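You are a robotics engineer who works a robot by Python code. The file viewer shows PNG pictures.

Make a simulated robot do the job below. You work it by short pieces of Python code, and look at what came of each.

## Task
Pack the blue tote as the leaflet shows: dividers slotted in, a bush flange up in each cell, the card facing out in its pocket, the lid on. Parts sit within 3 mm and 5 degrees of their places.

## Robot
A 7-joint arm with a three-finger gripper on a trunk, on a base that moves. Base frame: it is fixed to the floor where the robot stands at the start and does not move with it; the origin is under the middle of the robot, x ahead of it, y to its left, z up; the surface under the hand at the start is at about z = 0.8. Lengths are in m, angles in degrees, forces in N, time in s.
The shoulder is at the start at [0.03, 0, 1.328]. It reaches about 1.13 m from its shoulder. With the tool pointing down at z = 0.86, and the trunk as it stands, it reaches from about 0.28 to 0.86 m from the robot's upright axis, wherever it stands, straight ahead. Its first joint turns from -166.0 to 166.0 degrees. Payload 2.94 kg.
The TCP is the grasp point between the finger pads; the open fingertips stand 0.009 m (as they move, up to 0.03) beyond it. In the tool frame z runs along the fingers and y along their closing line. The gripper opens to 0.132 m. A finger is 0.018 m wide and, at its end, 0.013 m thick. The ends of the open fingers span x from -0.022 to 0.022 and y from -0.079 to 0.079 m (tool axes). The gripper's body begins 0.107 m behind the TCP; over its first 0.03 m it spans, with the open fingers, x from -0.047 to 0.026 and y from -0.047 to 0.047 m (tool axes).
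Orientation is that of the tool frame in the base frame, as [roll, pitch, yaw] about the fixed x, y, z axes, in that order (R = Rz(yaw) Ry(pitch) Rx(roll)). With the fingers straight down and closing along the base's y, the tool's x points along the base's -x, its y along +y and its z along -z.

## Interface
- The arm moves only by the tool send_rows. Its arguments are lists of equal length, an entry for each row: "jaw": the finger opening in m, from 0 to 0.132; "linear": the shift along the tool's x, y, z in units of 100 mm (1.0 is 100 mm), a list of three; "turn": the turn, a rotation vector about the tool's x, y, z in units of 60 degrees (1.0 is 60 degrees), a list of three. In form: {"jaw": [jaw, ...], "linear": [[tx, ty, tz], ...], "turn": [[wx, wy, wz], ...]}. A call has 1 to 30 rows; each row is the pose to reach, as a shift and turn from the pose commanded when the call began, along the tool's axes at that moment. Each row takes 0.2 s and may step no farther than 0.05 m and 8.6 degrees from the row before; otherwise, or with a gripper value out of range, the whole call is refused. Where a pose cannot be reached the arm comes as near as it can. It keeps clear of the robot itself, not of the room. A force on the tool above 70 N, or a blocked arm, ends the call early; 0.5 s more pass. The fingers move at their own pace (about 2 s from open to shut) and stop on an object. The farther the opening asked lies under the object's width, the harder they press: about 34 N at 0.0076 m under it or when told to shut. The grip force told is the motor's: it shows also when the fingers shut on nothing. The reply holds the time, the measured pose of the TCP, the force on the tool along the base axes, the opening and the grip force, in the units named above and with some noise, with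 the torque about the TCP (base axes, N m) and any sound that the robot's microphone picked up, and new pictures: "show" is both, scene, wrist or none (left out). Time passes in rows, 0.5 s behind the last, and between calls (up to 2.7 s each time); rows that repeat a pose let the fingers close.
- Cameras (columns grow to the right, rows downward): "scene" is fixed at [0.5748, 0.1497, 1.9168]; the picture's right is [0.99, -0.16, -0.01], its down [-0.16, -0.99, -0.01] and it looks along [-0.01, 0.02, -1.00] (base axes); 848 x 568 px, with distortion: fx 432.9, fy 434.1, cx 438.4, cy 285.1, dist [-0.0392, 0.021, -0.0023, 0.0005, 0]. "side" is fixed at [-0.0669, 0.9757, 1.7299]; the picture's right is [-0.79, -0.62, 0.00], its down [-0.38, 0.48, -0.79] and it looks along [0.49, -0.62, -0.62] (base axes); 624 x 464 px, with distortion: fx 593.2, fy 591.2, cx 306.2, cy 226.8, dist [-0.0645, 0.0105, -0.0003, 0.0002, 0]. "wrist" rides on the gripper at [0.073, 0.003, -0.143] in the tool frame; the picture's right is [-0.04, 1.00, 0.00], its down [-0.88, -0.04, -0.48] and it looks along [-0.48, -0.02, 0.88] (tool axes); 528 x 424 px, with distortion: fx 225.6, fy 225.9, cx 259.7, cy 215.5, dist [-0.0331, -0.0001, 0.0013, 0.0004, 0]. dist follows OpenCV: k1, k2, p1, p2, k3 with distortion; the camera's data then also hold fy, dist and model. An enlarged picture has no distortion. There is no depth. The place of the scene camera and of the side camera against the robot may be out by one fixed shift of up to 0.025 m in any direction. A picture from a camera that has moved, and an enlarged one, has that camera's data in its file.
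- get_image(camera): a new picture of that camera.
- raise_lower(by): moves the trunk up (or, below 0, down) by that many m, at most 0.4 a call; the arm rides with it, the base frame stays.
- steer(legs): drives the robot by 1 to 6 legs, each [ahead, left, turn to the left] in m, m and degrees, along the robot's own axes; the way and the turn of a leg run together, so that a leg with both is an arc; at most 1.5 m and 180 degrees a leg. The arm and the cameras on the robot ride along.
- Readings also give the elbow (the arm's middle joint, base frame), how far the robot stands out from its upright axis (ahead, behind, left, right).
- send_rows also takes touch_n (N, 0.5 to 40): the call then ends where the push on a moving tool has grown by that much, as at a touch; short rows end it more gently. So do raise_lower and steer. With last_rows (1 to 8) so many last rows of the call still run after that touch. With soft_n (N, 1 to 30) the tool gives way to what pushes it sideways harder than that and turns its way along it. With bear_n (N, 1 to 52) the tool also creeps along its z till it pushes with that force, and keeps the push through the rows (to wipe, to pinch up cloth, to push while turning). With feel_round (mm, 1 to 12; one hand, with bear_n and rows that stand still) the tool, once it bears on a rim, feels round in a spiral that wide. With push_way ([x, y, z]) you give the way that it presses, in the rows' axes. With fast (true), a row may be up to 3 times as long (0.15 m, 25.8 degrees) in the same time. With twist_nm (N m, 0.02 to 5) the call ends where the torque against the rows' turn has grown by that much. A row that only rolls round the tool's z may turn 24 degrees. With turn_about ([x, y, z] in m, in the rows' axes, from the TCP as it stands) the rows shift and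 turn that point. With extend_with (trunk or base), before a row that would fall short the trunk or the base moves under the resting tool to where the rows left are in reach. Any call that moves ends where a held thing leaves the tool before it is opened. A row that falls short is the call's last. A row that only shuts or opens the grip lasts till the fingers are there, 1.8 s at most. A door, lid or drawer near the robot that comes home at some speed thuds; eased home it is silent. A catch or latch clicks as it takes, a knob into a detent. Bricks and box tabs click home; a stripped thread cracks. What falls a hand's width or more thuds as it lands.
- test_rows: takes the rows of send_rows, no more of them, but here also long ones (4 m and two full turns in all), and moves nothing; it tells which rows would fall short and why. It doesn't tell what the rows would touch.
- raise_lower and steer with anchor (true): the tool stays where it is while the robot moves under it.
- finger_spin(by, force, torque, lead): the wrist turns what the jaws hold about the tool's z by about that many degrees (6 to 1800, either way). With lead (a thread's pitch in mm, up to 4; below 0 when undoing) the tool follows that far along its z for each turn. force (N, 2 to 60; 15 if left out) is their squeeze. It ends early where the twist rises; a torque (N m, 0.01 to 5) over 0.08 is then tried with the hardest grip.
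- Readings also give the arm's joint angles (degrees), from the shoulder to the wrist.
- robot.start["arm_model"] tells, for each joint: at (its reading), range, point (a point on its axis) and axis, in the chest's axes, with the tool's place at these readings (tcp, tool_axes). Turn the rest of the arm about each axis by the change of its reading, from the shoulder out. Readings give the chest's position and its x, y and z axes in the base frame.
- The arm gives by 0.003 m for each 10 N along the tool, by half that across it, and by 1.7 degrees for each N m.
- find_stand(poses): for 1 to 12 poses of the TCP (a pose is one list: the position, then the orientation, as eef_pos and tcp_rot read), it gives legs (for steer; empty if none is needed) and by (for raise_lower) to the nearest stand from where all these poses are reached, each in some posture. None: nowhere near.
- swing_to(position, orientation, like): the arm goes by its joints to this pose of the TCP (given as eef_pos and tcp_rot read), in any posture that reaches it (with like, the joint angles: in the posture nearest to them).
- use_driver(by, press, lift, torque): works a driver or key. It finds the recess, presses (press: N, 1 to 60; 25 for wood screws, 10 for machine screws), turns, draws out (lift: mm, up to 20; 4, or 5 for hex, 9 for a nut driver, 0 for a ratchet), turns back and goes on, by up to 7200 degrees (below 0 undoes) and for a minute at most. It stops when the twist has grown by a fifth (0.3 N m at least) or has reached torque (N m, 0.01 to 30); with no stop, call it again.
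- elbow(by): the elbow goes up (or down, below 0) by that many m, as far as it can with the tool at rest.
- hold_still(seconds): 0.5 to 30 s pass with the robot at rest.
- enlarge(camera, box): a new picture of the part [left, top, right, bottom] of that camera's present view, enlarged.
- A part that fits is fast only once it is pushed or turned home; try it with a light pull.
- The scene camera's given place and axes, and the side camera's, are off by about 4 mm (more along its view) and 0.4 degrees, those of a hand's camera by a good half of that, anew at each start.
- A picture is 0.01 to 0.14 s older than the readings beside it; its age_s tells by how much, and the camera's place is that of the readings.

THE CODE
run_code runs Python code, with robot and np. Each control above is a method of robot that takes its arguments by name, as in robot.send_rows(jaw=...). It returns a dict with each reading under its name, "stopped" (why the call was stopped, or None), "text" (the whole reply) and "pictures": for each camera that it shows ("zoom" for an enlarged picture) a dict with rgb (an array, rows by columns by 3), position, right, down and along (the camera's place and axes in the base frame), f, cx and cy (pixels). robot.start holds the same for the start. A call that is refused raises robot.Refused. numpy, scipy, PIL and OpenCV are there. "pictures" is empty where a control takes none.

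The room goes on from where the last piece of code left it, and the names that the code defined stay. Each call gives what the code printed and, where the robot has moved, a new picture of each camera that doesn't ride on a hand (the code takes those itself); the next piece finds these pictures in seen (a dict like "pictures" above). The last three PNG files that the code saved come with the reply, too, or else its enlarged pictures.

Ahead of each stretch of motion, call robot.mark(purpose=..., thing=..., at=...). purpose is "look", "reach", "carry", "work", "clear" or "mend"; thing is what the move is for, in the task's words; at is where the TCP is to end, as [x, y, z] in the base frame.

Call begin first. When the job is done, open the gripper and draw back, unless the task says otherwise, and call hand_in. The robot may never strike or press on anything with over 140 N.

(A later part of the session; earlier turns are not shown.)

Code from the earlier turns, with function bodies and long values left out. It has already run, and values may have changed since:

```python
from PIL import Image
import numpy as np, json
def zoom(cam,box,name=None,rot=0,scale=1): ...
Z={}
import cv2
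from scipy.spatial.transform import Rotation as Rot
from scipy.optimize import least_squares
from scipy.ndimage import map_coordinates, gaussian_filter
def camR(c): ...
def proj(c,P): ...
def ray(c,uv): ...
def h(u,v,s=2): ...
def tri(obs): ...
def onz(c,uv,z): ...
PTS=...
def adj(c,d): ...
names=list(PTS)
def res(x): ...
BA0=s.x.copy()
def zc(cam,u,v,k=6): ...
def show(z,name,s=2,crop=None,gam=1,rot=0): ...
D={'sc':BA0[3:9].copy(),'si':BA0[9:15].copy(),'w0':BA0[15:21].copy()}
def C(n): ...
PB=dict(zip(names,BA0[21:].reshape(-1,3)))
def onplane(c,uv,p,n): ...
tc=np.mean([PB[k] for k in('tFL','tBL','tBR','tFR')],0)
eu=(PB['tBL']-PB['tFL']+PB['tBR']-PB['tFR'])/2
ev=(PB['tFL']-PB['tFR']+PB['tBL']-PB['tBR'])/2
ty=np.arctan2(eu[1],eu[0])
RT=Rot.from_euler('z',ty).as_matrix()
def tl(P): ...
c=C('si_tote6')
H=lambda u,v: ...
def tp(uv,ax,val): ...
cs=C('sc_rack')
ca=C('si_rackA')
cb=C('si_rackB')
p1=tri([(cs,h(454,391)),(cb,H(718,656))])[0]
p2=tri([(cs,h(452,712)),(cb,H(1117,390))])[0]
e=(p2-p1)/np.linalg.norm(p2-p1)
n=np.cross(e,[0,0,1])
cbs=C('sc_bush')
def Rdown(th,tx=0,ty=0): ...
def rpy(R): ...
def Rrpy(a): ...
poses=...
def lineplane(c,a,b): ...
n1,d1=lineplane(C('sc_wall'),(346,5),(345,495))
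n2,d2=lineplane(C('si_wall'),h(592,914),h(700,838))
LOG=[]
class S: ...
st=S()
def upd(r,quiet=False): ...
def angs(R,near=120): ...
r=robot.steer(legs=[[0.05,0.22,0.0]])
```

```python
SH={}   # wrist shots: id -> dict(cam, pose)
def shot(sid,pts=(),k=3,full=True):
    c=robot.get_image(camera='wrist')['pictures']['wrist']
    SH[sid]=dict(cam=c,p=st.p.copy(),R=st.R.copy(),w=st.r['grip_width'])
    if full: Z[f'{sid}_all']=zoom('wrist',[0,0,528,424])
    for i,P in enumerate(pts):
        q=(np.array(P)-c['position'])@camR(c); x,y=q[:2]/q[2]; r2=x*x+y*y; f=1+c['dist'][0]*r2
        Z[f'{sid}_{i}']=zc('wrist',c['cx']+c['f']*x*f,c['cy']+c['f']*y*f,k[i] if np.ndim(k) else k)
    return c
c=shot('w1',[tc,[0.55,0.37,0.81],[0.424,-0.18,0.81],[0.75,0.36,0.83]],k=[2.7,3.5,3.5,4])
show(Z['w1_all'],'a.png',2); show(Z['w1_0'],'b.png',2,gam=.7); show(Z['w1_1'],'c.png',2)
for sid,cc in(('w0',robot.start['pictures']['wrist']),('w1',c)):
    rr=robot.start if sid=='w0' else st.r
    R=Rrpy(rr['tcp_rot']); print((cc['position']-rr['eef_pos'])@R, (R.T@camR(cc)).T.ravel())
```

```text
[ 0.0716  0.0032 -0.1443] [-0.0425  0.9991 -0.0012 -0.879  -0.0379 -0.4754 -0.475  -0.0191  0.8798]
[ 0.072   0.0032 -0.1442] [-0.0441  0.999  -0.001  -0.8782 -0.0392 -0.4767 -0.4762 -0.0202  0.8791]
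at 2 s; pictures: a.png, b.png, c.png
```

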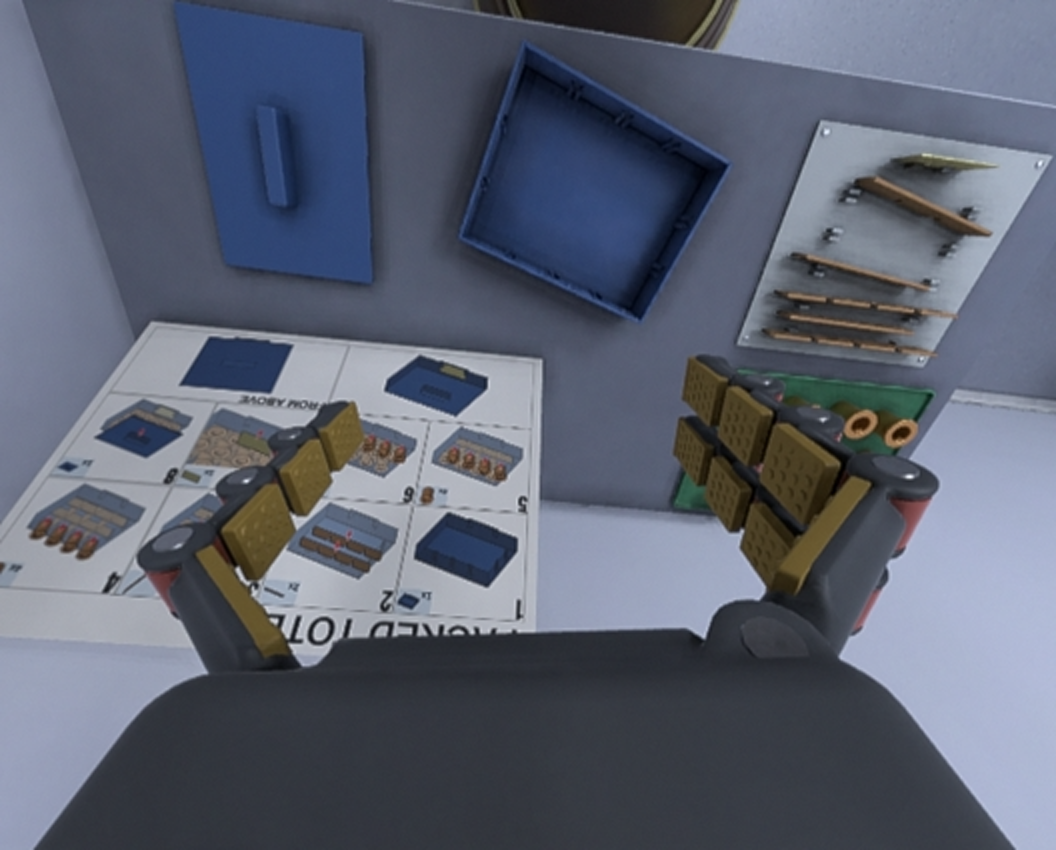

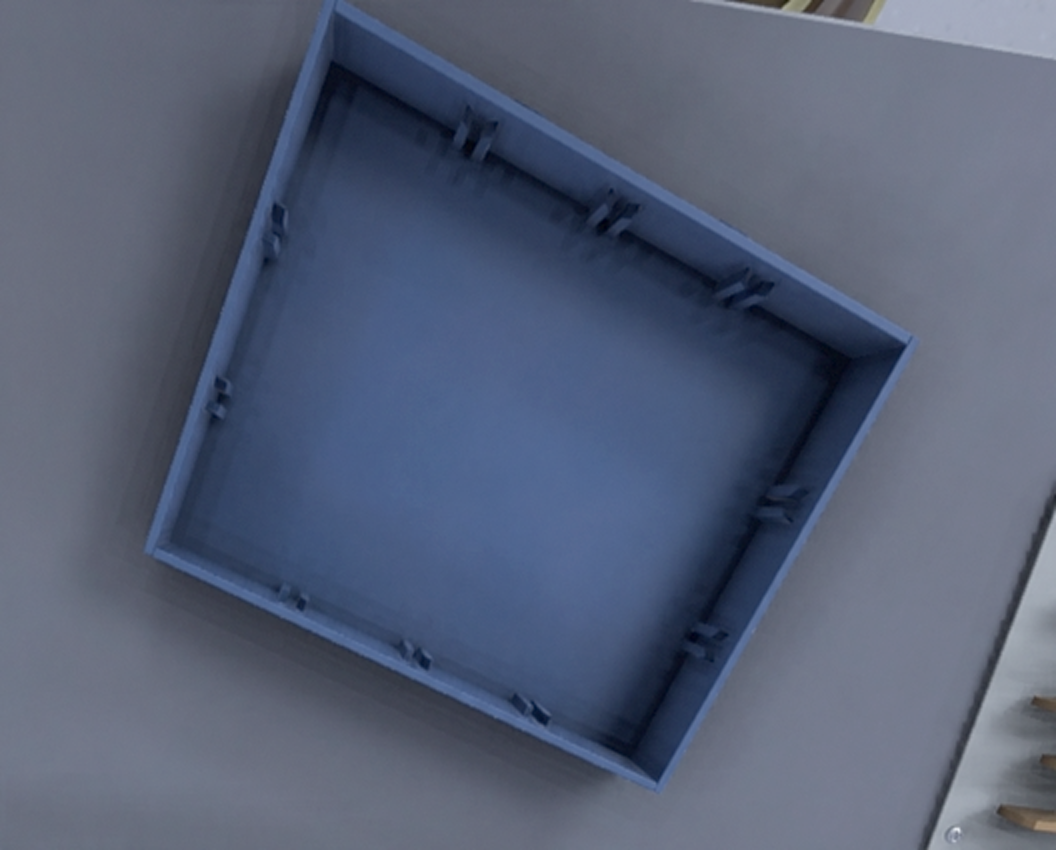

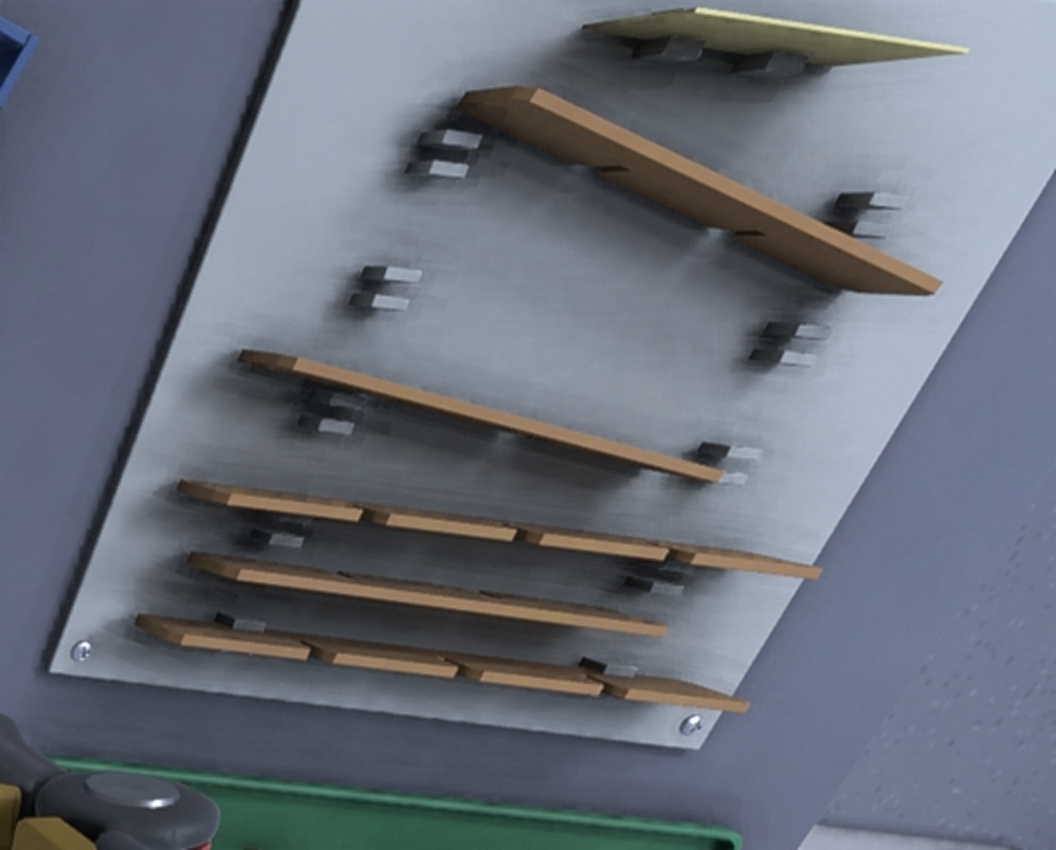

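```python
def pose6(near=120): return np.r_[st.p,angs(st.R,near)]
def plan(start,wps,v=0.22,w=38,acc=0.45,blend=0.03,vend=None):
    """start,wps: [x,y,z,theta,tx,ty]; returns poses every 0.2 s on a rounded path"""
    W=[np.array(start,float)]+[np.array(q,float) for q in wps]
    sc=np.r_[1,1,1,[v/w]*3]
    L=[max(np.linalg.norm((b-a)[:3]),np.linalg.norm((b-a)[3:])*v/w,1e-6) for a,b in zip(W,W[1:])]
    pts=[W[0]]
    for i in range(1,len(W)-1):
        bl=blend[i-1] if np.ndim(blend) else blend
        b1,b2=(bl,bl) if np.ndim(bl)==0 else bl
        r1=min(b1,L[i-1]*(0.5 if i>1 else 0.95)); r2=min(b2,L[i]*(0.5 if i<len(W)-2 else 0.95))
        a=W[i]+(W[i-1]-W[i])*r1/L[i-1]; b=W[i]+(W[i+1]-W[i])*r2/L[i]
        pts+=list(np.linspace(pts[-1],a,40)[1:])
        pts+=[(1-t)**2*a+2*t*(1-t)*W[i]+t*t*b for t in np.linspace(0,1,40)[1:]]
    pts+=list(np.linspace(pts[-1],W[-1],60)[1:]); pts=np.array(pts)
    d=np.diff(pts,axis=0); ds=np.maximum(np.linalg.norm(d[:,:3],axis=1),np.linalg.norm(d[:,3:],axis=1)*v/w)+1e-12
    s=np.r_[0,np.cumsum(ds)]; T=s[-1]
    ss=np.linspace(0,T,400); vv=np.minimum(v,np.minimum(np.sqrt(2*acc*ss),np.sqrt(2*(vend or acc)*(T-ss))))
    t=np.r_[0,np.cumsum(np.diff(ss)/np.maximum((vv[1:]+vv[:-1])/2,1e-6))]
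    n=max(1,int(np.ceil(t[-1]/0.2))); sk=np.interp(np.arange(1,n+1)/n*t[-1],t,ss)
    return np.array([np.interp(sk,s,pts[:,j]) for j in range(6)]).T
def rows(poses,p0,R0):
    lin=[];tur=[]
    for q in poses:
        lin.append([float(x) for x in (q[:3]-p0)@R0*10]); tur.append([float(x) for x in Rot.from_matrix(R0.T@Rdown(*q[3:])).as_rotvec(degrees=True)/60])
    return lin,tur
def send(poses,jaw=None,quiet=False,test=False,**kw):
    """rows are relative to the tracked commanded pose st.c"""
    n=len(poses); J=[st.jaw]*n if jaw is None else (list(jaw) if np.ndim(jaw) else [jaw]*n)
    if test:
        lin,tur=rows(poses[:30],st.c[:3],Rdown(*st.c[3:])); return robot.test_rows(jaw=[float(j) for j in J[:30]],linear=lin,turn=tur)['text']
    for i in range(0,n,30):
        lin,tur=rows(poses[i:i+30],st.c[:3],Rdown(*st.c[3:]))
        r=robot.send_rows(jaw=[float(j) for j in J[i:i+30]],linear=lin,turn=tur,show='none',**kw); upd(r,quiet)
        st.jaw=J[min(i+29,n-1)]
        if r['stopped']: st.c=pose6(st.c[3]); break
        st.c=np.array(poses[min(i+29,n-1)])
    return r
def go(wps,jaw=None,v=0.22,w=38,acc=0.45,blend=0.03,vend=None,**kw):
    return send(plan(st.c,wps,v,w,acc,blend,vend),jaw,**kw)
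st.c=np.array([0.5498,0.022,1.1001,179.9,0,0.1])
tgt=[0.6105,0.3682,0.897,80.5,0,0]
print(go([[0.60,0.33,0.97,88,0,0],tgt],jaw=0.008,blend=0.07,test=True), len(plan(st.c,[[0.60,0.33,0.97,88,0,0],tgt],blend=0.07)))
robot.mark(purpose='reach',thing='long divider',at=tgt[:3])
r=go([[0.60,0.33,0.97,88,0,0],tgt],jaw=0.008,blend=0.07); print(r['joint angles'],r['trunk travel left (down, up)'])
c=shot('w2',[[0.6105,0.3682,0.84],[0.62,0.44,0.83],tc],k=[3,3,3])
show(Z['w2_all'],'a.png',2); show(Z['w2_0'],'b.png',2)
Z['si_g2']=zoom('side',[190,215,310,335],'c.png',0,2)
```

```text
every row is in reach 17
t 6.8 p [0.6093, 0.3676, 0.8997] ang [80.7 -0.2  0. ] F [0.9, 0.2, 1.1] T [-0.01, 0.01, -0.05] w 0.0076 gf 0.1 stop None ["joints allow a turn about the tool's z of: [50.0, -280.0]"]
[-15.8, 34.0, 38.7, 85.4, -0.3, 21.5, 115.2] [-0.391, 0.149]
at 7 s; pictures: scene, side, a.png, b.png, c.png
```

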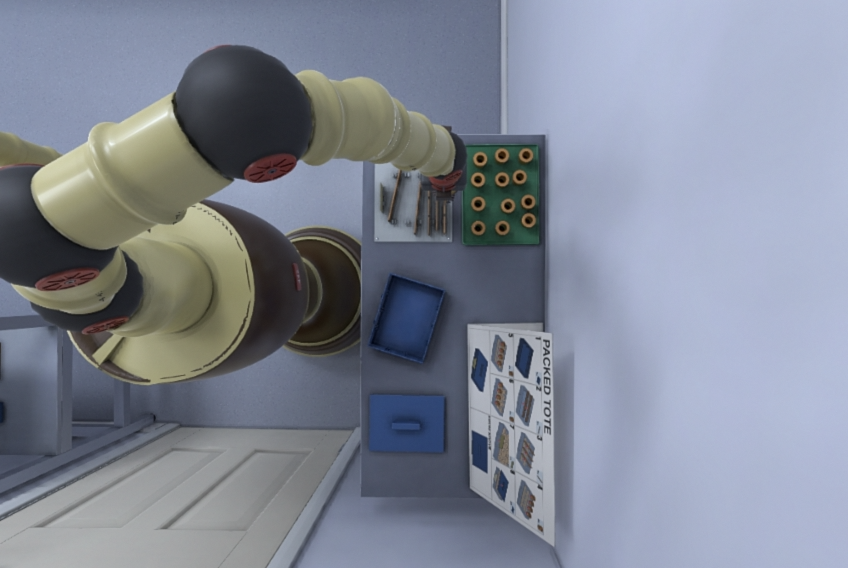

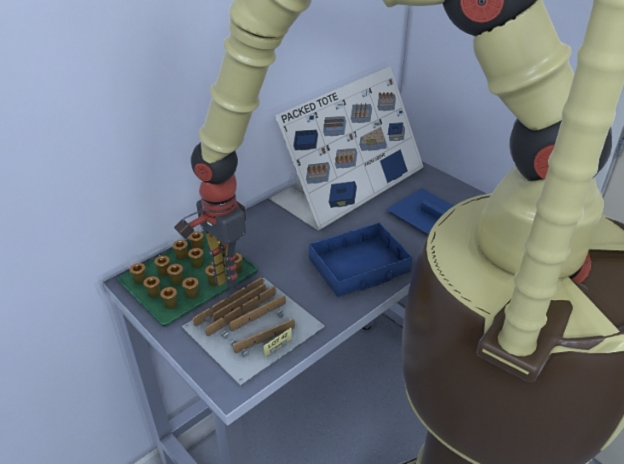

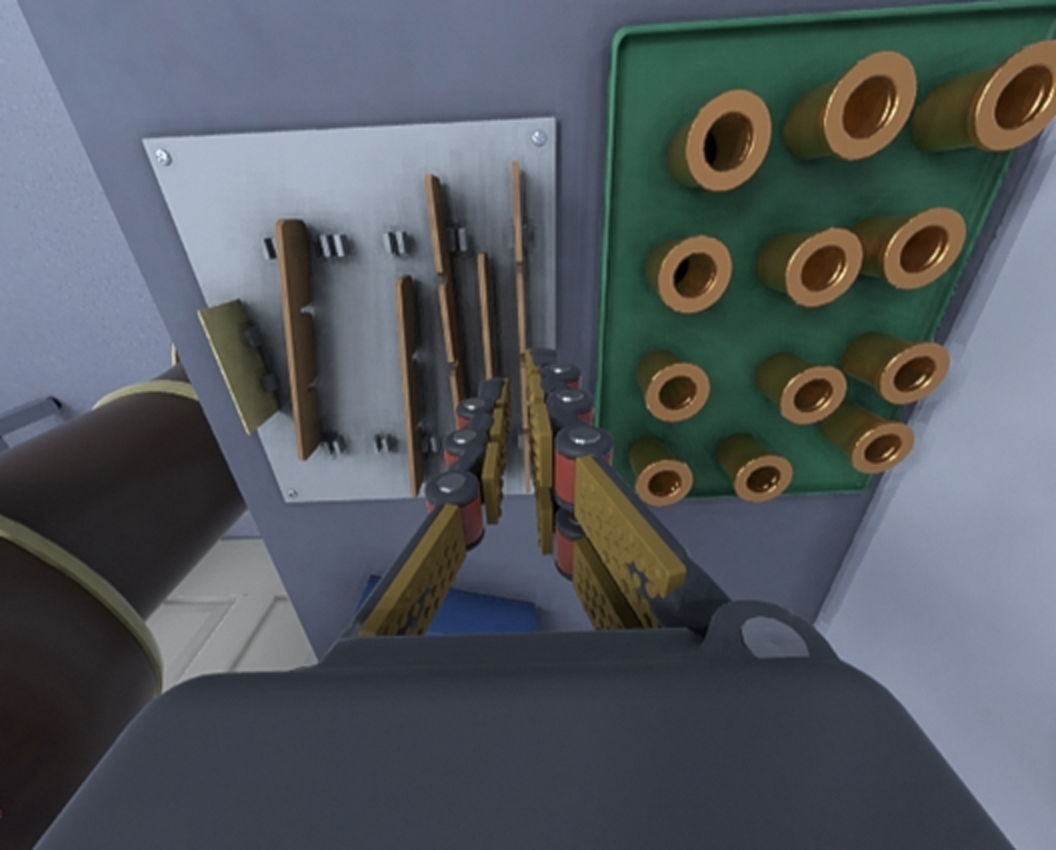

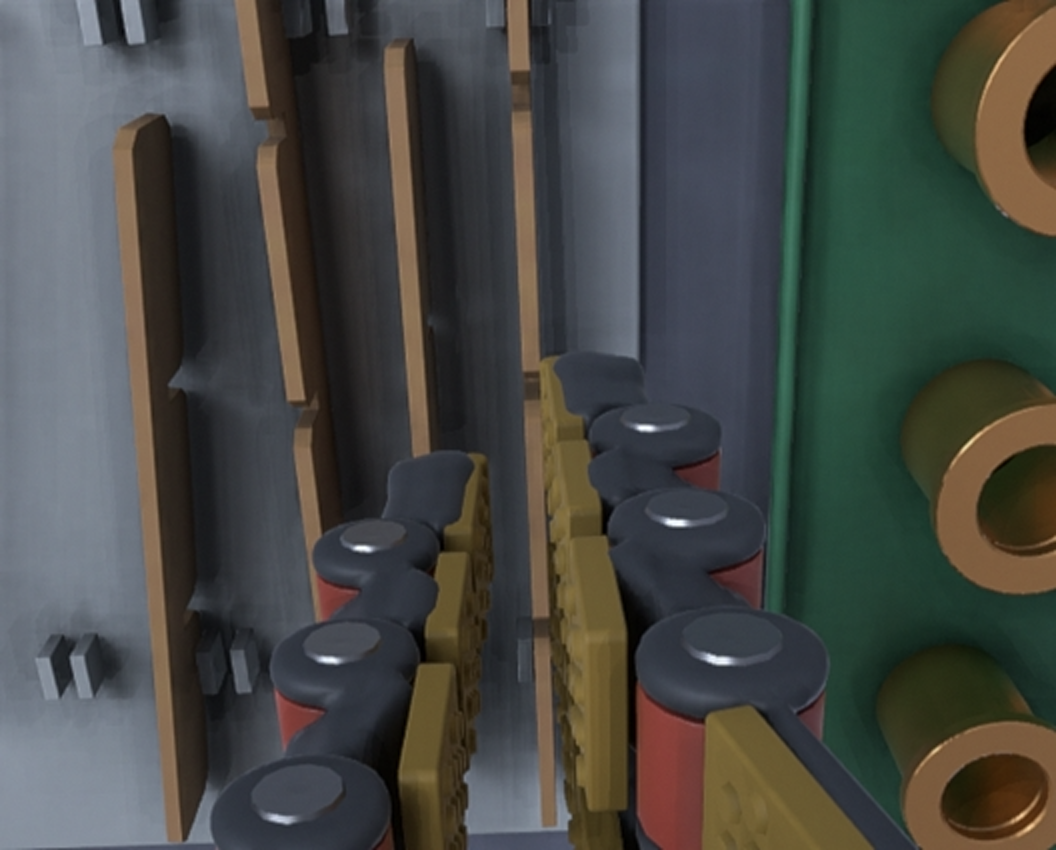

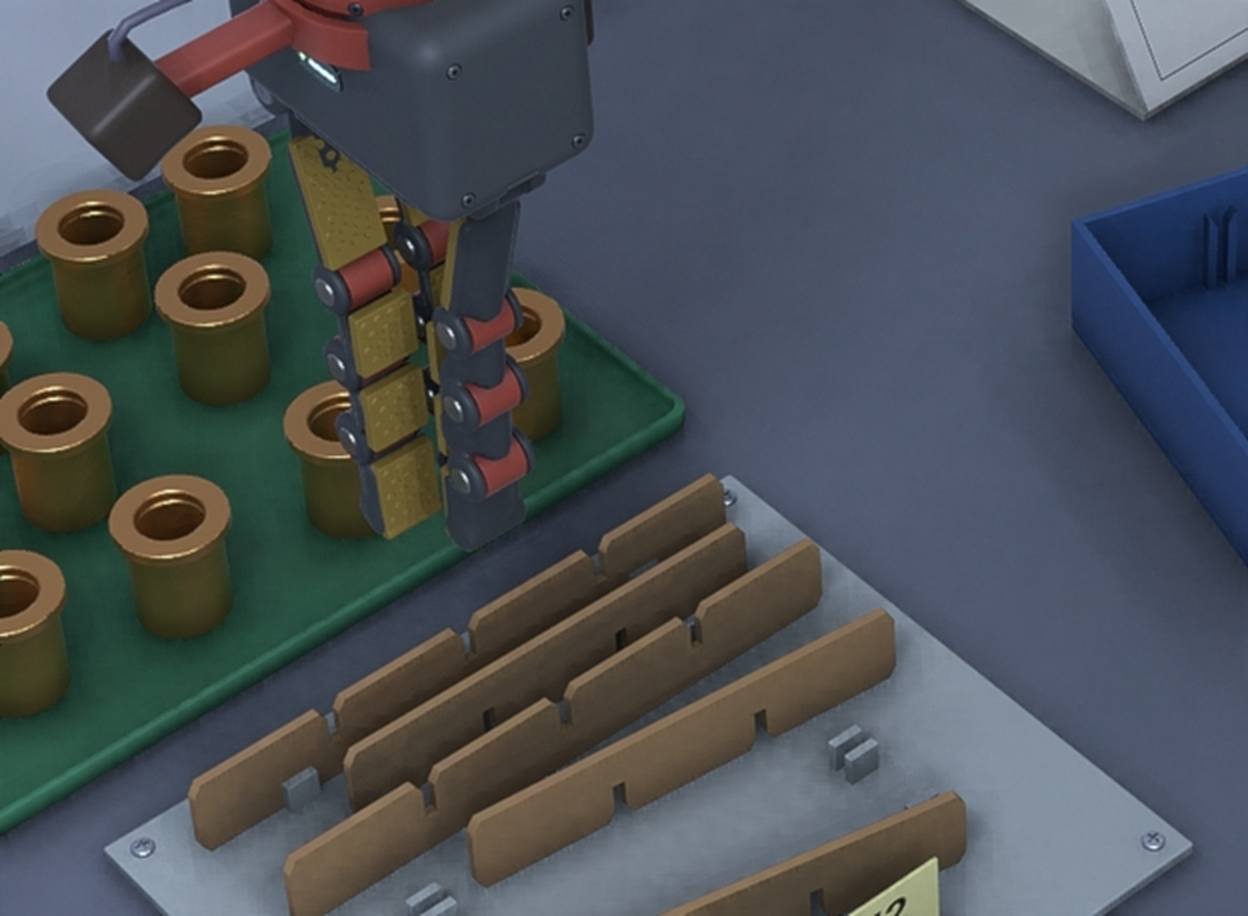

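```python
for i,(u,v) in enumerate([(120,110),(260,110),(400,70),(440,170),(140,200),(350,215)]): Z[f'w2_t{i}']=zc('wrist',u,v,3)
def rz(a): a=np.radians(a); return np.array([[np.cos(a),-np.sin(a),0],[np.sin(a),np.cos(a),0],[0,0,1]])
def isblue(c): return (c[:,2]>c[:,0]*1.55)&(c[:,2]>50)
def isbrown(c): return (c[:,0]>c[:,2]*1.3)&(c[:,0]>105)&(c[:,0]>c[:,1]*1.15)&(c[:,0]<c[:,1]*1.6)
def isplate(c): return (c[:,1]>125)&(c[:,2]<c[:,0]*1.3)&(c[:,2]>c[:,0])
def isyel(c): return (c[:,1]>c[:,2]*1.15)&(c[:,1]>130)
def rect_pts(a,b,n=24,m=0.06):
    t=np.linspace(-1+m,1-m,n); o=np.ones(n); z=0*o
    P=np.r_[np.c_[a*o,b*t,z],np.c_[-a*o,b*t,z],np.c_[a*t,b*o,z],np.c_[a*t,-b*o,z]]
    N=np.r_[np.c_[o,z,z],np.c_[-o,z,z],np.c_[z,o,z],np.c_[z,-o,z]]
    return P,N
def place(P,N,x,y,z,yaw): R=rz(yaw); return P@R.T+[x,y,z],N@R.T
def f_rect(q): return place(*rect_pts(q[4],q[5]),*q[:4])
def f_tote(q):
    P,N=rect_pts(q[4],q[5]); P2,N2=rect_pts(q[4]-q[6],q[5]-q[6]); return place(np.r_[P,P2],np.r_[N,-N2],*q[:4])
def f_bush(q):
    t=np.linspace(0,2*np.pi,32,endpoint=False); N=np.c_[np.cos(t),np.sin(t),0*t]; return N*q[3]+q[:3],N
def f_div(q):   # x,y,z,yaw(along),half length of top flat,half thickness
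    L=q[4]; t=np.linspace(-.94,.94,36)
    if L>.08: t=t[np.min(np.abs(t[:,None]*.088-np.array([-.046,0,.046])),1)>.007]
    o=np.ones(len(t));z=0*o
    P=np.r_[np.c_[t*L,q[5]*o,z],np.c_[t*L,-q[5]*o,z]]; N=np.r_[np.c_[z,o,z],np.c_[z,-o,z]]
    return place(P,N,*q[:4])
def bilin(img,uv):
    return np.stack([map_coordinates(img[...,k],[uv[...,1],uv[...,0]],order=1,mode='nearest') for k in range(3)],-1)
FI={}
def fimg(n):
    if n not in FI or FI[n][0] is not Z[n]['rgb']: FI[n]=(Z[n]['rgb'],cv2.GaussianBlur(Z[n]['rgb'].astype(np.float32),(0,0),0.7))
    return FI[n][1]
def edges(n,c,P,N,test,rng,minstr=2.5):
    img=fimg(n); Hh,Ww=img.shape[:2]
    depth=(P-c['position'])@c['along']; uv=proj(c,P); T=np.cross(N,[0,0,1.]) if N.shape[1]==3 else N[:,3:]; N=N[:,:3]
    t=proj(c,P+T*1e-4)-uv; t/=np.linalg.norm(t,axis=1)[:,None]+1e-12; nn=np.c_[t[:,1],-t[:,0]]
    nn*=np.sign(np.sum(nn*(proj(c,P+N*1e-4)-uv),1))[:,None]
    ok=(depth>0.03)&(uv[:,0]>4)&(uv[:,0]<Ww-5)&(uv[:,1]>4)&(uv[:,1]<Hh-5)
    idx=np.where(ok)[0]
    if len(idx)==0: return idx,np.zeros((0,2)),np.zeros((0,2))
    uv,t,nn=uv[idx],t[idx],nn[idx]; R=max(2.0,rng*c['f']/np.median(depth[idx]))
    s=np.arange(-R-1,R+1.01,0.25)
    prof=np.mean([bilin(img,uv[:,None]+nn[:,None]*s[None,:,None]+t[:,None]*k) for k in(-2,-1,0,1,2)],0)
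    g=np.linalg.norm(prof[:,4:]-prof[:,:-4],axis=2); sg=s[2:-2]
    pk=np.zeros_like(g,bool); pk[:,1:-1]=(g[:,1:-1]>=g[:,2:])&(g[:,1:-1]>g[:,:-2])
    j=np.argmax(g*pk*np.exp(-.5*(sg/(R*.7))**2),1); j=np.clip(j,2,len(sg)-3); a=np.arange(len(j))
    y0,y1,y2=g[a,j-2],g[a,j],g[a,j+2]; off=sg[j]+0.5*np.clip(0.5*(y0-y2)/(y0-2*y1+y2-1e-9),-1,1)
    e=uv+nn*off[:,None]; good=(y1>minstr)&pk[a,j]&test(bilin(img,e-nn*2.0))
    return idx[good],e[good],nn[good]
CP={'sc':D['sc'].copy(),'si':D['si'].copy(),'wm':np.zeros(6)}
def CC(n,cp=None):
    cp=cp or CP; k=n.split('_')[0]; c=Z[n]
    if k in('sc','si'): return adj(c,cp[k])
    R=camR(c); d=np.r_[R@cp['wm'][:3],R@cp['wm'][3:]]
    if k in cp: d=d+cp[k]
    return adj(c,d)
def overlay(n,name,objs,s=2,gam=1,pts=None):
    a=cv2.resize((255*(Z[n]['rgb']/255.)**gam).astype(np.uint8),None,fx=s,fy=s,interpolation=cv2.INTER_CUBIC); c=CC(n)
    for P in [OB[o]['f'](OB[o]['q'])[0] for o in objs]+([np.array(pts)] if pts is not None else []):
        for u,v in proj(c,P):
            if abs(u)<5000 and abs(v)<5000: cv2.circle(a,(int(((u+.5)*s-.5)*8),int(((v+.5)*s-.5)*8)),10,(255,0,0),-1,cv2.LINE_AA,3)
    Image.fromarray(a).save(name)
# point-based refit first, with the new wrist views
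PTS['tFL'].update({'w1_0':(918,339)});PTS['tBL'].update({'w1_0':(660,793)});PTS['tBR'].update({'w1_0':(143,553)})
PTS['sBL'].update({'w1_1':(691,724),'w2_all':(538,137)});PTS['sBR'].update({'w1_1':(82,651),'w1_0':(954,834)})
PTS['cardL'].update({'w1_1':(968,50),'w2_all':(198,312)});PTS['cardR'].update({'w1_1':(697,10),'w2_all':(247,433)})
PTS['lFL'].update({'w1_all':(362,33)});PTS['lBL'].update({'w1_all':(372,283)});PTS['lBR'].update({'w1_all':(225,265)})
PTS['b03'].update({'w2_all':(664,482)});PTS['b23'].update({'w2_all':(883,447)});PTS['b00'].update({'w2_all':(727,140)})
PTS['sFL']={'sc_rack':(424,130),'w2_all':(163,157),'w1_all':(1039,164),'si_wall':(1029,576)}
PTS['sFR']={'sc_rack':(418,1035),'w2_all':(292,493),'w1_all':(826,132),'si_g2':(1153,841)}
names=list(PTS); P0=np.array([tri([(CC(n),h(*uv)) for n,uv in PTS[k].items()])[0] for k in names])
def res(x):
    cp={'sc':x[3:9]+np.r_[x[:3],0,0,0],'si':x[9:15]+np.r_[x[:3],0,0,0],'wm':x[15:21]}
    r=[x[:3]/.015,x[3:6]/.004,x[6:9]/.007,x[9:12]/.004,x[12:15]/.007,x[15:18]/.002,x[18:21]/.004]
    P=x[21:].reshape(-1,3); cs={}
    for i,k in enumerate(names):
        for n,uv in PTS[k].items():
            if n not in cs: cs[n]=CC(n,cp)
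            r.append((proj(cs[n],P[i])[0]-h(*uv))/0.6)
    return np.concatenate(r)
s=least_squares(res,np.r_[BA0[:15],np.zeros(6),P0.ravel()],x_scale=0.001,loss='soft_l1'); x=s.x
CP={'sc':x[3:9]+np.r_[x[:3],0,0,0],'si':x[9:15]+np.r_[x[:3],0,0,0],'wm':x[15:21].copy()}
print(x[:21].reshape(-1,3),np.std(s.fun)); PB=dict(zip(names,x[21:].reshape(-1,3)))
for k in PB: print(k,PB[k])
```

```text
[[ 0.0013 -0.0045 -0.0093]
 [-0.0017 -0.0029  0.0007]
 [-0.0022  0.0007 -0.0013]
 [ 0.0018  0.0024 -0.0013]
 [ 0.0035  0.0007 -0.005 ]
 [ 0.0028 -0.0001 -0.0002]
 [-0.0005 -0.0028  0.0073]] 0.5538456467759864
tFL [0.4488 0.2056 0.8434]
tBL [0.577  0.1421 0.8429]
tBR [ 0.4926 -0.0271  0.8437]
tFR [0.3643 0.0373 0.843 ]
lFL [ 0.344  -0.0894  0.8094]
lBL [ 0.53   -0.1235  0.8086]
lBR [ 0.5044 -0.2645  0.81  ]
lFR [ 0.3183 -0.2301  0.81  ]
sBL [0.6432 0.4691 0.8031]
sBR [0.6085 0.2681 0.8037]
cardL [0.4628 0.432  0.8376]
cardR [0.4509 0.3634 0.8376]
b00 [0.7166 0.4469 0.8385]
b03 [0.6833 0.2789 0.8389]
b20 [0.8305 0.4371 0.8381]
b23 [0.8095 0.2767 0.8384]
sFL [0.4623 0.5002 0.8037]
sFR [0.4276 0.2997 0.8041]
at 7 s; pictures: 062_zoom.png, 063_zoom.png, 064_zoom.png
```

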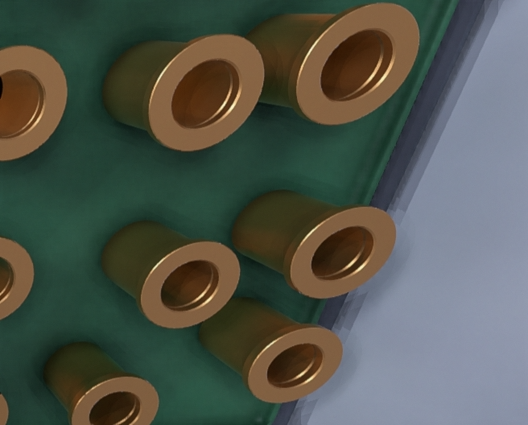

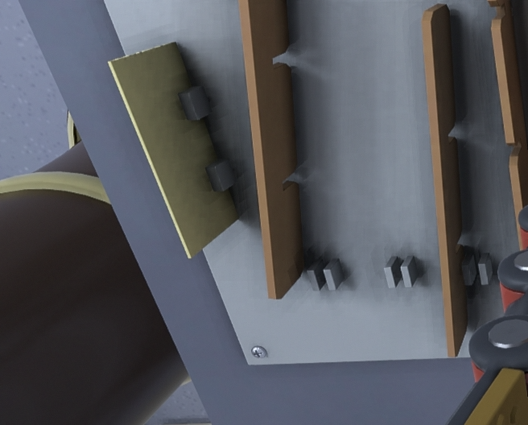

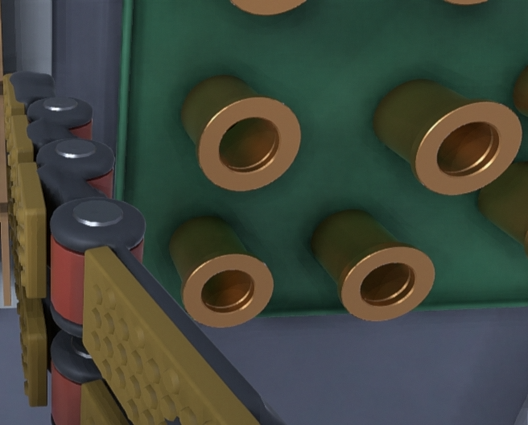

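```python
OB={}
def ctr(ks): return np.mean([PB[k] for k in ks],0)
def az(v): return np.degrees(np.arctan2(v[1],v[0]))
OB['tote']=dict(f=f_tote,q=np.r_[ctr(['tFL','tBL','tBR','tFR']),az(PB['tBL']-PB['tFL']+PB['tBR']-PB['tFR']),.0715,.0945,.003],test=isblue)
OB['lid']=dict(f=f_rect,q=np.r_[ctr(['lFL','lBL','lBR','lFR']),az(PB['lBL']-PB['lFL']+PB['lBR']-PB['lFR']),.0945,.0715],test=isblue)
OB['plate']=dict(f=f_rect,q=np.r_[ctr(['sFL','sBL','sBR','sFR'])[:2],.8025,az(PB['sBL']-PB['sFL']+PB['sBR']-PB['sFR']),.0995,.1095],test=isplate)
BPX={'b00':(580,210),'b10':(796,174),'b20':(1037,172),'b01':(557,416),'b11':(798,414),'b21':(973,388),'b02':(559,655),'b12':(857,675),'b22':(1058,634),'b03':(560,895),'b13':(801,894),'b23':(1062,819)}
for k,uv in BPX.items(): OB[k]=dict(f=f_bush,q=np.r_[onz(CC('sc_bush'),h(*uv),.8385),.0168],test=isbrown)
for k,a,b,L in [('L2',(1189,151),(1185,966),.088),('L1',(1009,166),(1006,980),.088),('S3',(1103,321),(1094,928),.065),('S2',(910,366),(845,967),.065),('S1',(680,235),(546,824),.065)]:
    A=onz(CC('sc_rack'),h(*a),.8305);B=onz(CC('sc_rack'),h(*b),.8305); print(k,np.linalg.norm(A-B))
    OB[k]=dict(f=f_div,q=np.r_[(A+B)/2,az(A-B),L,.0015],test=isbrown,fix=[4],along=True)
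BU=list(BPX); DV=['L2','L1','S3','S2','S1']
OBS=[]
def addobs(ims,objs): OBS.extend([(n,o) for n in ims for o in objs])
addobs(['sc_tote6','si_tote6','w0_tote','w1_0'],['tote']); addobs(['sc_lid','si_lid6','w0_lid','w1_2'],['lid'])
addobs(['sc_rack6','si_rackA','si_rackB','w1_1','w2_t0','w2_t1','w2_t4'],['plate'])
addobs(['sc_bushA','sc_bushB','si_bushA','si_bushB','w2_t2','w2_t3','w2_t5'],BU)
addobs(['sc_rack6','si_rackA','si_rackB','w1_1','w2_0','w2_t0','w2_t1','w2_t4'],DV)
from scipy.sparse import lil_matrix
def bundle(obs,rngs=(.0015,.0008,.0006),cams=True,shots=(),verbose=True,sig=0.5):
    global CP
    objs=sorted({o for _,o in obs}); ck=(['sc','si','wm'] if cams else [])+list(shots)
    for k in shots: CP.setdefault(k,np.zeros(6))
    for rng in rngs:
        M=[]
        for n,o in obs:
            P,N=OB[o]['f'](OB[o]['q']); i,e,nn=edges(n,CC(n),P,N,OB[o]['test'],rng)
            if len(i)>=5: M.append((n,o,i,e,nn))
        sl={};x0=[]
        for k in ck: sl[k]=slice(len(x0),len(x0)+6); x0+=list(CP[k])
        for o in objs: sl[o]=slice(len(x0),len(x0)+len(OB[o]['q'])); x0+=list(OB[o]['q'])
        x0=np.array(x0); nd=sum(len(m[2]) for m in M)
        def fun(x):
            cp=dict(CP); cp.update({k:x[sl[k]] for k in ck}); cs={}; Ps={o:OB[o]['f'](x[sl[o]])[0] for o in objs}; r=[]
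            for n,o,i,e,nn in M:
                if n not in cs: cs[n]=CC(n,cp)
                r.append(np.sum((proj(cs[n],Ps[o][i])-e)*nn,1)/sig)
            pr=[]
            if cams:
                pr+=[(cp['sc'][:3]+cp['si'][:3])/2/.015,(cp['sc'][:3]-cp['si'][:3])/.006,cp['sc'][3:]/.007,cp['si'][3:]/.007,cp['wm'][:3]/.002,cp['wm'][3:]/.004]
            for k in shots: pr+=[cp[k][:3]/.0003,cp[k][3:]/.001]
            for o in objs:
                d=x[sl[o]]-OB[o]['q']; pr.append(d[OB[o].get('fix',[])]*1e6)
                pr.append(d*1.0)
                if OB[o].get('along'): pr.append([d[:2]@rz(OB[o]['q'][3])[:2,0]*1e5])
            return np.concatenate(r),np.concatenate(pr)*3
        x=x0.copy()
        for it in range(4):
            r,p=fun(x); w=1/np.sqrt(1+r**2); f=np.r_[r*w,p]; J=np.zeros((len(f),len(x)))
            for j in range(len(x)):
                xx=x.copy(); xx[j]+=1e-6; r2,p2=fun(xx); J[:,j]=(np.r_[r2*w,p2]-f)/1e-6
            x=x-np.linalg.lstsq(J,f,rcond=1e-12)[0]
        for k in ck: CP[k]=x[sl[k]].copy()
        for o in objs: OB[o]['q']=x[sl[o]].copy()
    r,p=fun(x)
    if verbose:
        j=0; per={}
        for n,o,i,e,nn in M: per.setdefault(n,[]).extend(r[j:j+len(i)]*sig); j+=len(i)
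        print({n:(len(v),round(float(np.median(np.abs(v))),2)) for n,v in per.items()})
        for k in ck: print(k,CP[k])
        for o in objs: print(o,OB[o]['q'])
import time; t0=time.time(); bundle(OBS,rngs=(.0012,.0007)); print(time.time()-t0)
overlay('w2_0','a.png',DV+BU+['plate']); overlay('w1_0','b.png',['tote']); overlay('si_rackA','c.png',DV+BU+['plate'])
```

```text
L2 0.17847443616260839
L1 0.17832768703287277
S3 0.13292680243659338
S2 0.13237869805614907
S1 0.1323765357201385
{'sc_tote6': (192, 0.16), 'si_tote6': (192, 0.26), 'w0_tote': (192, 0.19), 'w1_0': (190, 0.18), 'sc_lid': (88, 0.19), 'si_lid6': (96, 0.25), 'w0_lid': (96, 0.14), 'w1_2': (54, 0.18), 'sc_rack6': (414, 0.09), 'si_rackA': (343, 0.07), 'si_rackB': (227, 0.11), 'w1_1': (383, 0.11), 'w2_t0': (88, 0.06), 'w2_t1': (127, 0.09), 'w2_t4': (176, 0.08), 'sc_bushA': (303, 0.19), 'sc_bushB': (288, 0.2), 'si_bushA': (291, 0.17), 'si_bushB': (309, 0.19), 'w2_t2': (140, 0.16), 'w2_t3': (200, 0.13), 'w2_t5': (134, 0.17), 'w2_0': (178, 0.09)}
sc [-0.0026 -0.0082 -0.0091 -0.0019 -0.0014 -0.0011]
si [ 0.0023 -0.006  -0.0112  0.006  -0.0016 -0.0054]
wm [ 0.0027 -0.0001 -0.0002 -0.001  -0.0027  0.0068]
L1 [ 0.5749  0.3742  0.8299 80.211   0.088   0.0015]
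L2 [ 0.6142  0.3707  0.8299 80.1972  0.088   0.0015]
S1 [ 0.4912  0.3982  0.8298 67.8602  0.065   0.0015]
S2 [ 0.5433  0.3588  0.8298 74.177   0.065   0.0015]
S3 [ 0.5928  0.3597  0.8299 79.6477  0.065   0.0015]
b00 [0.7164 0.446  0.8398 0.0169]
b01 [0.7024 0.3964 0.8398 0.0169]
b02 [0.6928 0.3374 0.8397 0.0169]
b03 [0.6832 0.2783 0.8397 0.0169]
b10 [0.7711 0.4458 0.8397 0.0169]
b11 [0.7615 0.3868 0.8398 0.0169]
b12 [0.7649 0.3202 0.8397 0.0169]
b13 [0.7422 0.2687 0.8397 0.017 ]
b20 [0.8301 0.4363 0.8398 0.0169]
b21 [0.8054 0.3856 0.8398 0.0169]
b22 [0.8159 0.3217 0.8397 0.0169]
b23 [0.809  0.2763 0.8397 0.0169]
lid [  0.4242  -0.1773   0.8088 -10.406    0.0948   0.0718]
plate [ 0.5355  0.3836  0.8034 -9.7692  0.0996  0.1095]
tote [  0.4706   0.0893   0.8434 -26.6      0.0718   0.0946   0.0028]
16.645069122314453
at 7 s; pictures: a.png, b.png, c.png
```

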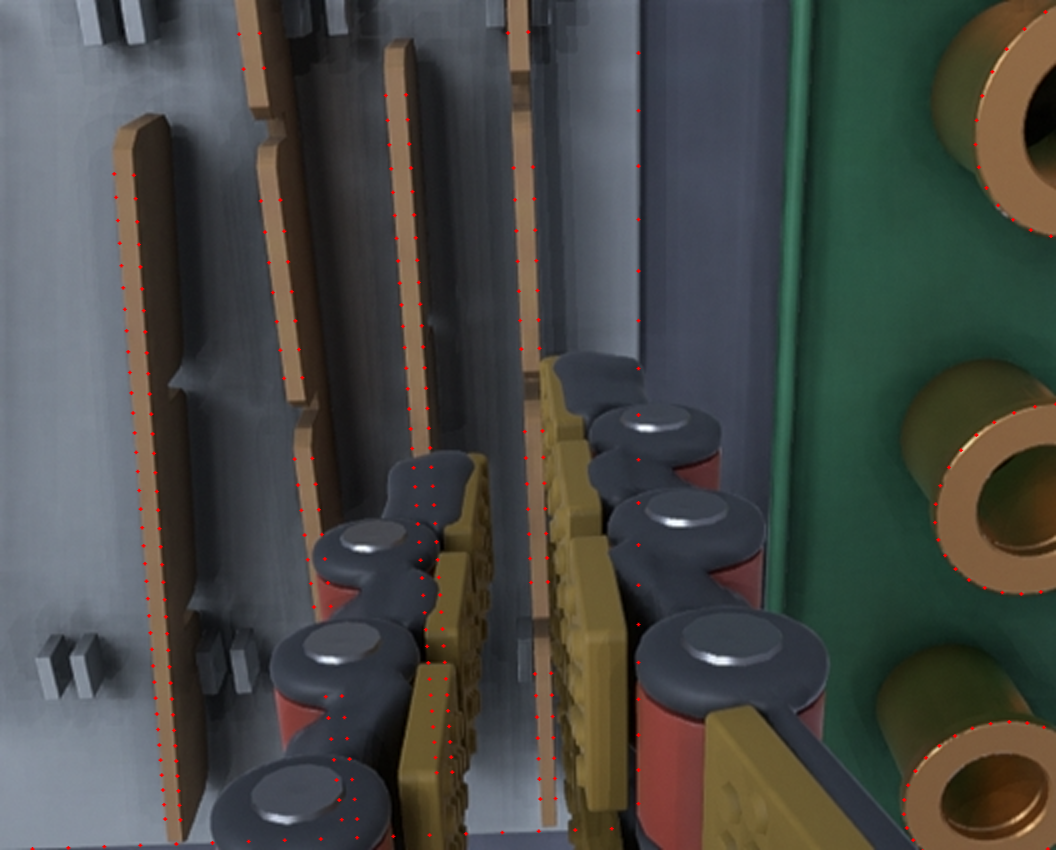

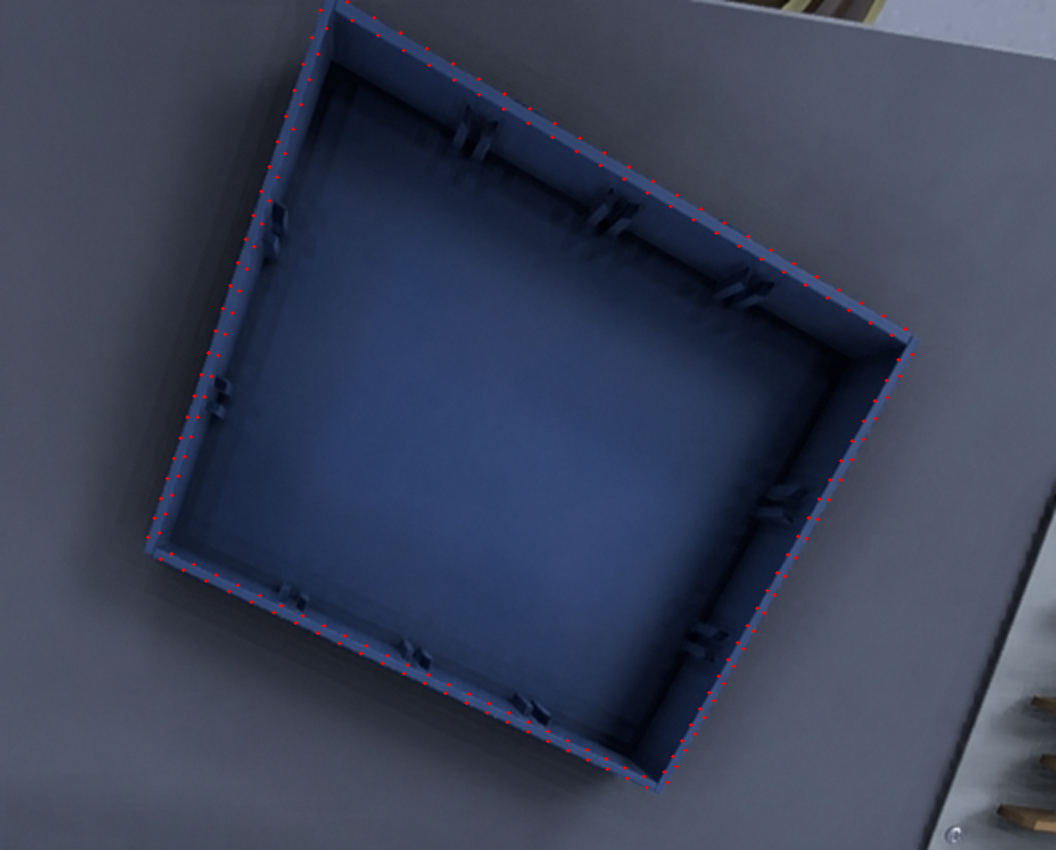

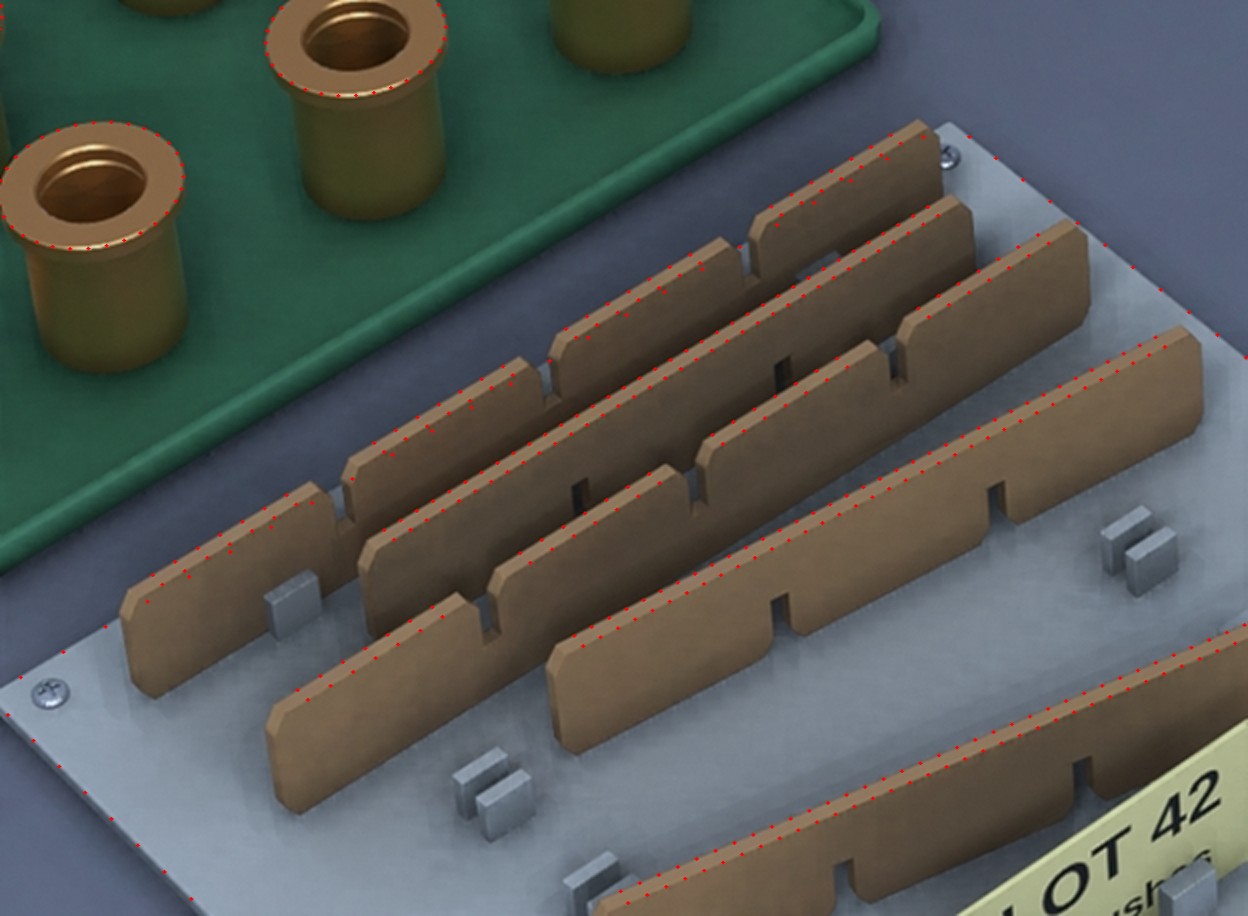

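```python
def toz(cam,P,k=6):
    c=robot.get_image(camera=cam)['pictures'][cam] if cam=='wrist' else robot.start['pictures'][cam]
    if cam!='wrist': c=adj(c,CP[cam[:2]])
    q=(np.array(P)-c['position'])@camR(c); x,y=q[:2]/q[2]; r2=x*x+y*y; f=1+c['dist'][0]*r2+c['dist'][1]*r2*r2
    return zc(cam,c['cx']+c['f']*x*f,c['cy']+c['f']*y*f,k)
Z['w2_f']=zc('wrist',258,195,6); Z['si_f2']=toz('side',st.p-[0,0,.02])
show(Z['w2_f'],'a.png',2.5); show(Z['si_f2'],'b.png',2.5)
overlay('sc_rack6','c.png',[],s=2,pts=[OB[k]['q'][:3]+rz(OB[k]['q'][3])[:,0]*OB[k]['q'][4]*sg for k in DV for sg in(1,-1)])
R=Rrpy(st.r['tcp_rot']); print((c['position']-st.p)@R, (R.T@camR(c)).T.ravel())
```

```text
[ 0.0735  0.0035 -0.1449] [-0.043   0.9991  0.0024 -0.877  -0.0367 -0.4791 -0.4786 -0.0227  0.8778]
at 7 s; pictures: a.png, b.png, c.png
```

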